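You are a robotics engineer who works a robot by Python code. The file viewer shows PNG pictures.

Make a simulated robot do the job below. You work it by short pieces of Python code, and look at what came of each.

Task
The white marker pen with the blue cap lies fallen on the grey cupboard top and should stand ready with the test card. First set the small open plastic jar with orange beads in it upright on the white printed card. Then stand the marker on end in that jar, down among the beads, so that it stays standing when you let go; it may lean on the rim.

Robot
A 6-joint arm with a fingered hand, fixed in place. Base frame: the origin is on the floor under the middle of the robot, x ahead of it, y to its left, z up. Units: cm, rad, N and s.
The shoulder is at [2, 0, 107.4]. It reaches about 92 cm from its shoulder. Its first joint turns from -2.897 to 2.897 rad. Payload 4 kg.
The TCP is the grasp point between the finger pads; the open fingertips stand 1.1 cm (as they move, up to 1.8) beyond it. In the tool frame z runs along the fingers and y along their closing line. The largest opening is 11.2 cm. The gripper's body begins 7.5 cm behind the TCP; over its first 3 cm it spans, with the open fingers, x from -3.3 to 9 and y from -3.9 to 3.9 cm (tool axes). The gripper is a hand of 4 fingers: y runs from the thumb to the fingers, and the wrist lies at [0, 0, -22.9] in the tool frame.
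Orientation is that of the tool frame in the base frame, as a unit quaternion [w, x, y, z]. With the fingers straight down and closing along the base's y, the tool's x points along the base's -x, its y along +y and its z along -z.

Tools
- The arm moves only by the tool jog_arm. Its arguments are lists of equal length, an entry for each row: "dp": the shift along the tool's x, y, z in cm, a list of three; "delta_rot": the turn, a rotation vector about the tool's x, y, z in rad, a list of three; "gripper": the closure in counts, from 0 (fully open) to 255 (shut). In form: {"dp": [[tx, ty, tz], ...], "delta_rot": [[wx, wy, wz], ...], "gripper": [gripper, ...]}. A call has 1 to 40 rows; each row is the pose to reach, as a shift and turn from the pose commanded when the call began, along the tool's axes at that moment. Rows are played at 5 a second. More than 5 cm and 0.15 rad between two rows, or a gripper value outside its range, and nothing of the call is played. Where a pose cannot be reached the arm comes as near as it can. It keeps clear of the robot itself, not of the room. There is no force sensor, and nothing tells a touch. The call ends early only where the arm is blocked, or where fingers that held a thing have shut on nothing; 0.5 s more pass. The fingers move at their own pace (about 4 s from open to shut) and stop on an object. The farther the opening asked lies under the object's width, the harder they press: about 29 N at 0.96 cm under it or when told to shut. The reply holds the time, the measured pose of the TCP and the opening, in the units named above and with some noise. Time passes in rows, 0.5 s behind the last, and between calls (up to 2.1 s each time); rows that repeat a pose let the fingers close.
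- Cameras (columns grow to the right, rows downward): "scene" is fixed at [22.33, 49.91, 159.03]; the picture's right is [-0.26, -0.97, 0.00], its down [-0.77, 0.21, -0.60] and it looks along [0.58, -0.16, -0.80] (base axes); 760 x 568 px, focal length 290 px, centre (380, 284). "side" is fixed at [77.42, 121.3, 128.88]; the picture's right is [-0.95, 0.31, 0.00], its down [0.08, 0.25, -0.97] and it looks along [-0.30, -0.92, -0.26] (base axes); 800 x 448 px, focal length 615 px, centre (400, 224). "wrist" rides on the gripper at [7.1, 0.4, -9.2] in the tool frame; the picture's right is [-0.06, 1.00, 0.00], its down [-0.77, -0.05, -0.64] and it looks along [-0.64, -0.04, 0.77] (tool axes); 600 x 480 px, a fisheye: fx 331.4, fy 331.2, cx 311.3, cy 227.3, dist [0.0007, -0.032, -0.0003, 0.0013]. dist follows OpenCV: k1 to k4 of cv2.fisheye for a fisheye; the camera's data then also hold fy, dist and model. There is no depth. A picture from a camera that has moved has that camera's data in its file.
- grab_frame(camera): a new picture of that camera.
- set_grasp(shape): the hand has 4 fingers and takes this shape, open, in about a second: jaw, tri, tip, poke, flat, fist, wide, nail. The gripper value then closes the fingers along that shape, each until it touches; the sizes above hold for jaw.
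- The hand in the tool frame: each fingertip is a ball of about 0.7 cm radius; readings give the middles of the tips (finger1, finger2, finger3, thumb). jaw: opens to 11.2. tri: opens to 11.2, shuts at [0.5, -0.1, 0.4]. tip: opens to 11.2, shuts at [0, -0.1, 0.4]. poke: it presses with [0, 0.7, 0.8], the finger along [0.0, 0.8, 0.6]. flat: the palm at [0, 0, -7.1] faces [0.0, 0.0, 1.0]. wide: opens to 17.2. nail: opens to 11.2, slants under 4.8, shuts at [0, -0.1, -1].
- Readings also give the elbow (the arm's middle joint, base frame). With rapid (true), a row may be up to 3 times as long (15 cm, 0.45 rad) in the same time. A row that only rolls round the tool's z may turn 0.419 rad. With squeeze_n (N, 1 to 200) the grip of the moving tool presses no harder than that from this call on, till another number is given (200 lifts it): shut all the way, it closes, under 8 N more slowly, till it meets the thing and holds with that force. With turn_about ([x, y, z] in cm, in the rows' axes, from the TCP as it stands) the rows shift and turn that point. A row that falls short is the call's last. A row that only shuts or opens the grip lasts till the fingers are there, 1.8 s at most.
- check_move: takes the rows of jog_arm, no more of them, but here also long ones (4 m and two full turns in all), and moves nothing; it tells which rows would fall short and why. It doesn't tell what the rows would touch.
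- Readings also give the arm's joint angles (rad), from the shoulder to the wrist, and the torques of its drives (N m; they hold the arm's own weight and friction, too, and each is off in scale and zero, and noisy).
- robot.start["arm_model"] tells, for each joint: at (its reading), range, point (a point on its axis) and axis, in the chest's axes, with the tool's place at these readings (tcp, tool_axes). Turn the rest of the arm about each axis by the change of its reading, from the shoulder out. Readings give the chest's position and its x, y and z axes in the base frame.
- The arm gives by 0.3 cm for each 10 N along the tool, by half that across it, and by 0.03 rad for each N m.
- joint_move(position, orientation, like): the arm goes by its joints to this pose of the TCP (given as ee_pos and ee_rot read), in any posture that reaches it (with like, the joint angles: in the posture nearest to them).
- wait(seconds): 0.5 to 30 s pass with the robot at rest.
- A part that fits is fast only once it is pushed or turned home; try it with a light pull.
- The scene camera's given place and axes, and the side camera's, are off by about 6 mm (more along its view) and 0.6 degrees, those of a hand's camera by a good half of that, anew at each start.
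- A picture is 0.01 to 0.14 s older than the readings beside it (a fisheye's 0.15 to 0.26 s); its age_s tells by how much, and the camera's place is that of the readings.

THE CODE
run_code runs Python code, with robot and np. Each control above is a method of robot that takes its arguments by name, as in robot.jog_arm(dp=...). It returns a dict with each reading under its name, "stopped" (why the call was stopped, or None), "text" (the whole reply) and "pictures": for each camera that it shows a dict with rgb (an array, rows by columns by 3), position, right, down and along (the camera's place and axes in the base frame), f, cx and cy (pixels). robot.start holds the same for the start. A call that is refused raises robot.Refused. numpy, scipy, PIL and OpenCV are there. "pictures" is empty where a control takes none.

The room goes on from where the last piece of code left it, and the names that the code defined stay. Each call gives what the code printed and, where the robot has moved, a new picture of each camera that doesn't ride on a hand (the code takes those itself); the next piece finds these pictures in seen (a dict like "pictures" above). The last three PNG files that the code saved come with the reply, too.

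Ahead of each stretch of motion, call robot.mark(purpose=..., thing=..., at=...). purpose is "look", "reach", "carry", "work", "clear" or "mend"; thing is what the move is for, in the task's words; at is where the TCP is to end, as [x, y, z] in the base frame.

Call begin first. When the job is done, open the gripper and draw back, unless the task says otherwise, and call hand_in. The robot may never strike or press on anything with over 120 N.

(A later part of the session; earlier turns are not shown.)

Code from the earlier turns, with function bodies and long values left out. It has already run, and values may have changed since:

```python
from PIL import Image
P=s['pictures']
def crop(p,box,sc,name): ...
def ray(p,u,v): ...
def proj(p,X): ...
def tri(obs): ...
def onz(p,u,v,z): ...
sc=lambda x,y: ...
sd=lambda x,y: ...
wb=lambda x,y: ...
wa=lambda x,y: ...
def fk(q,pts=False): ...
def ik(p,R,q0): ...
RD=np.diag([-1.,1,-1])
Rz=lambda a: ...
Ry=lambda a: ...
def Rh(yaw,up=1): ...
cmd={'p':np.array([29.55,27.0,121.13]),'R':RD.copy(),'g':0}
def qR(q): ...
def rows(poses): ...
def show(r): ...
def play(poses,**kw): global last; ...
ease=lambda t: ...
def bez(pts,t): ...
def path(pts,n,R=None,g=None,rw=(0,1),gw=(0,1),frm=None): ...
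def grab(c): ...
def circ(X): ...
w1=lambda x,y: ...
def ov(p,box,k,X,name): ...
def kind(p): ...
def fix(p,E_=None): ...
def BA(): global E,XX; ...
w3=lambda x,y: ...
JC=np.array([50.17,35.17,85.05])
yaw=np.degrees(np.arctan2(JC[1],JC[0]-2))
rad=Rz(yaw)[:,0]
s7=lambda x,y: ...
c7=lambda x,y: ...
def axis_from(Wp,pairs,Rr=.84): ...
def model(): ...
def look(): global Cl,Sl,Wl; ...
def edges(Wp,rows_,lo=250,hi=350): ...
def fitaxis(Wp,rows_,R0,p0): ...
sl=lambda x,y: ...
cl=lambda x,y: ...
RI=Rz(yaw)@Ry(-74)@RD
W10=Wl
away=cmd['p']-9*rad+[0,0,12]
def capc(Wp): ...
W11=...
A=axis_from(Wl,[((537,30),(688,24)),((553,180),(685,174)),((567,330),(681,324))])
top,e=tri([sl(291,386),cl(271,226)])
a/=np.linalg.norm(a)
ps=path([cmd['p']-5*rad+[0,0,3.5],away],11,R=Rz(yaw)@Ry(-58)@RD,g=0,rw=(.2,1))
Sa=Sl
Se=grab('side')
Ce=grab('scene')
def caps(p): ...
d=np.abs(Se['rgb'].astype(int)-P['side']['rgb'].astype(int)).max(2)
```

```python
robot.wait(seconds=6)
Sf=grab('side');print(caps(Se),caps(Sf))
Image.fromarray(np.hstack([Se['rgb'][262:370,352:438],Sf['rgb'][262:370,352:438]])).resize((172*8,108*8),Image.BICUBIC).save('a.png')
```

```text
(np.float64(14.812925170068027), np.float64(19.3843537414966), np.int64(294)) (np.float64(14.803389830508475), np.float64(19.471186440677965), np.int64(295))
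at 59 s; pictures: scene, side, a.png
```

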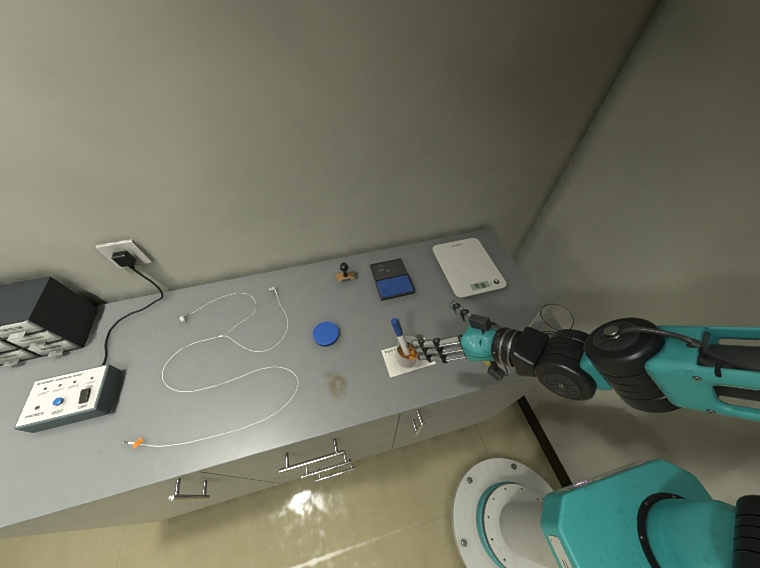

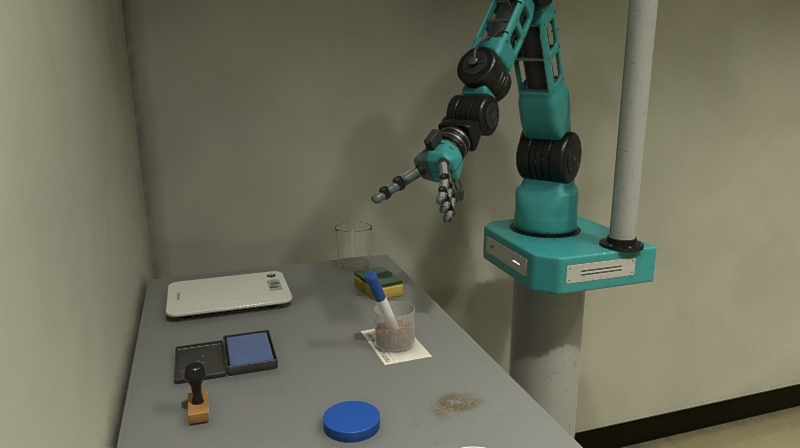

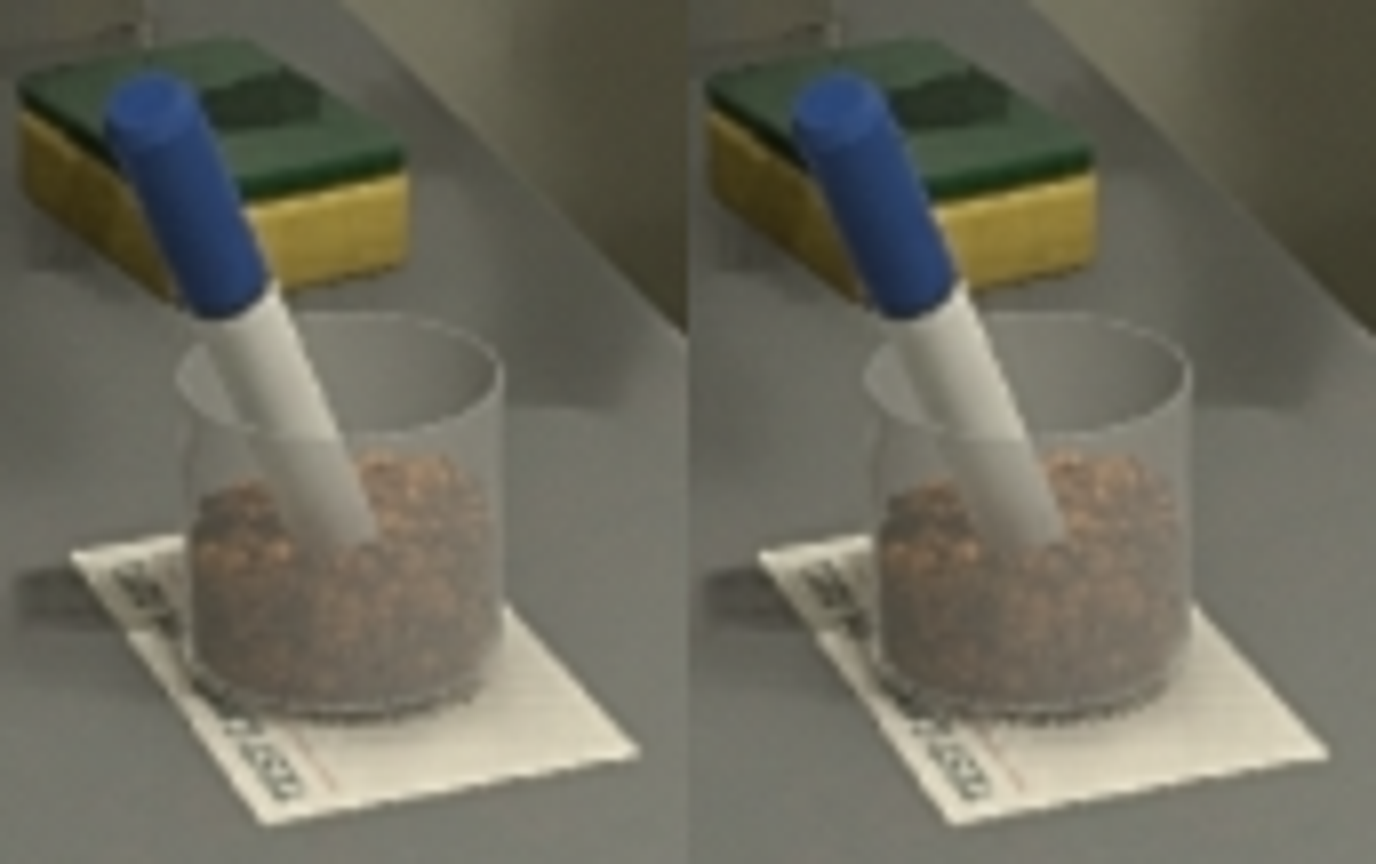

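Request:
hand_in()

```text
Handed in.
```

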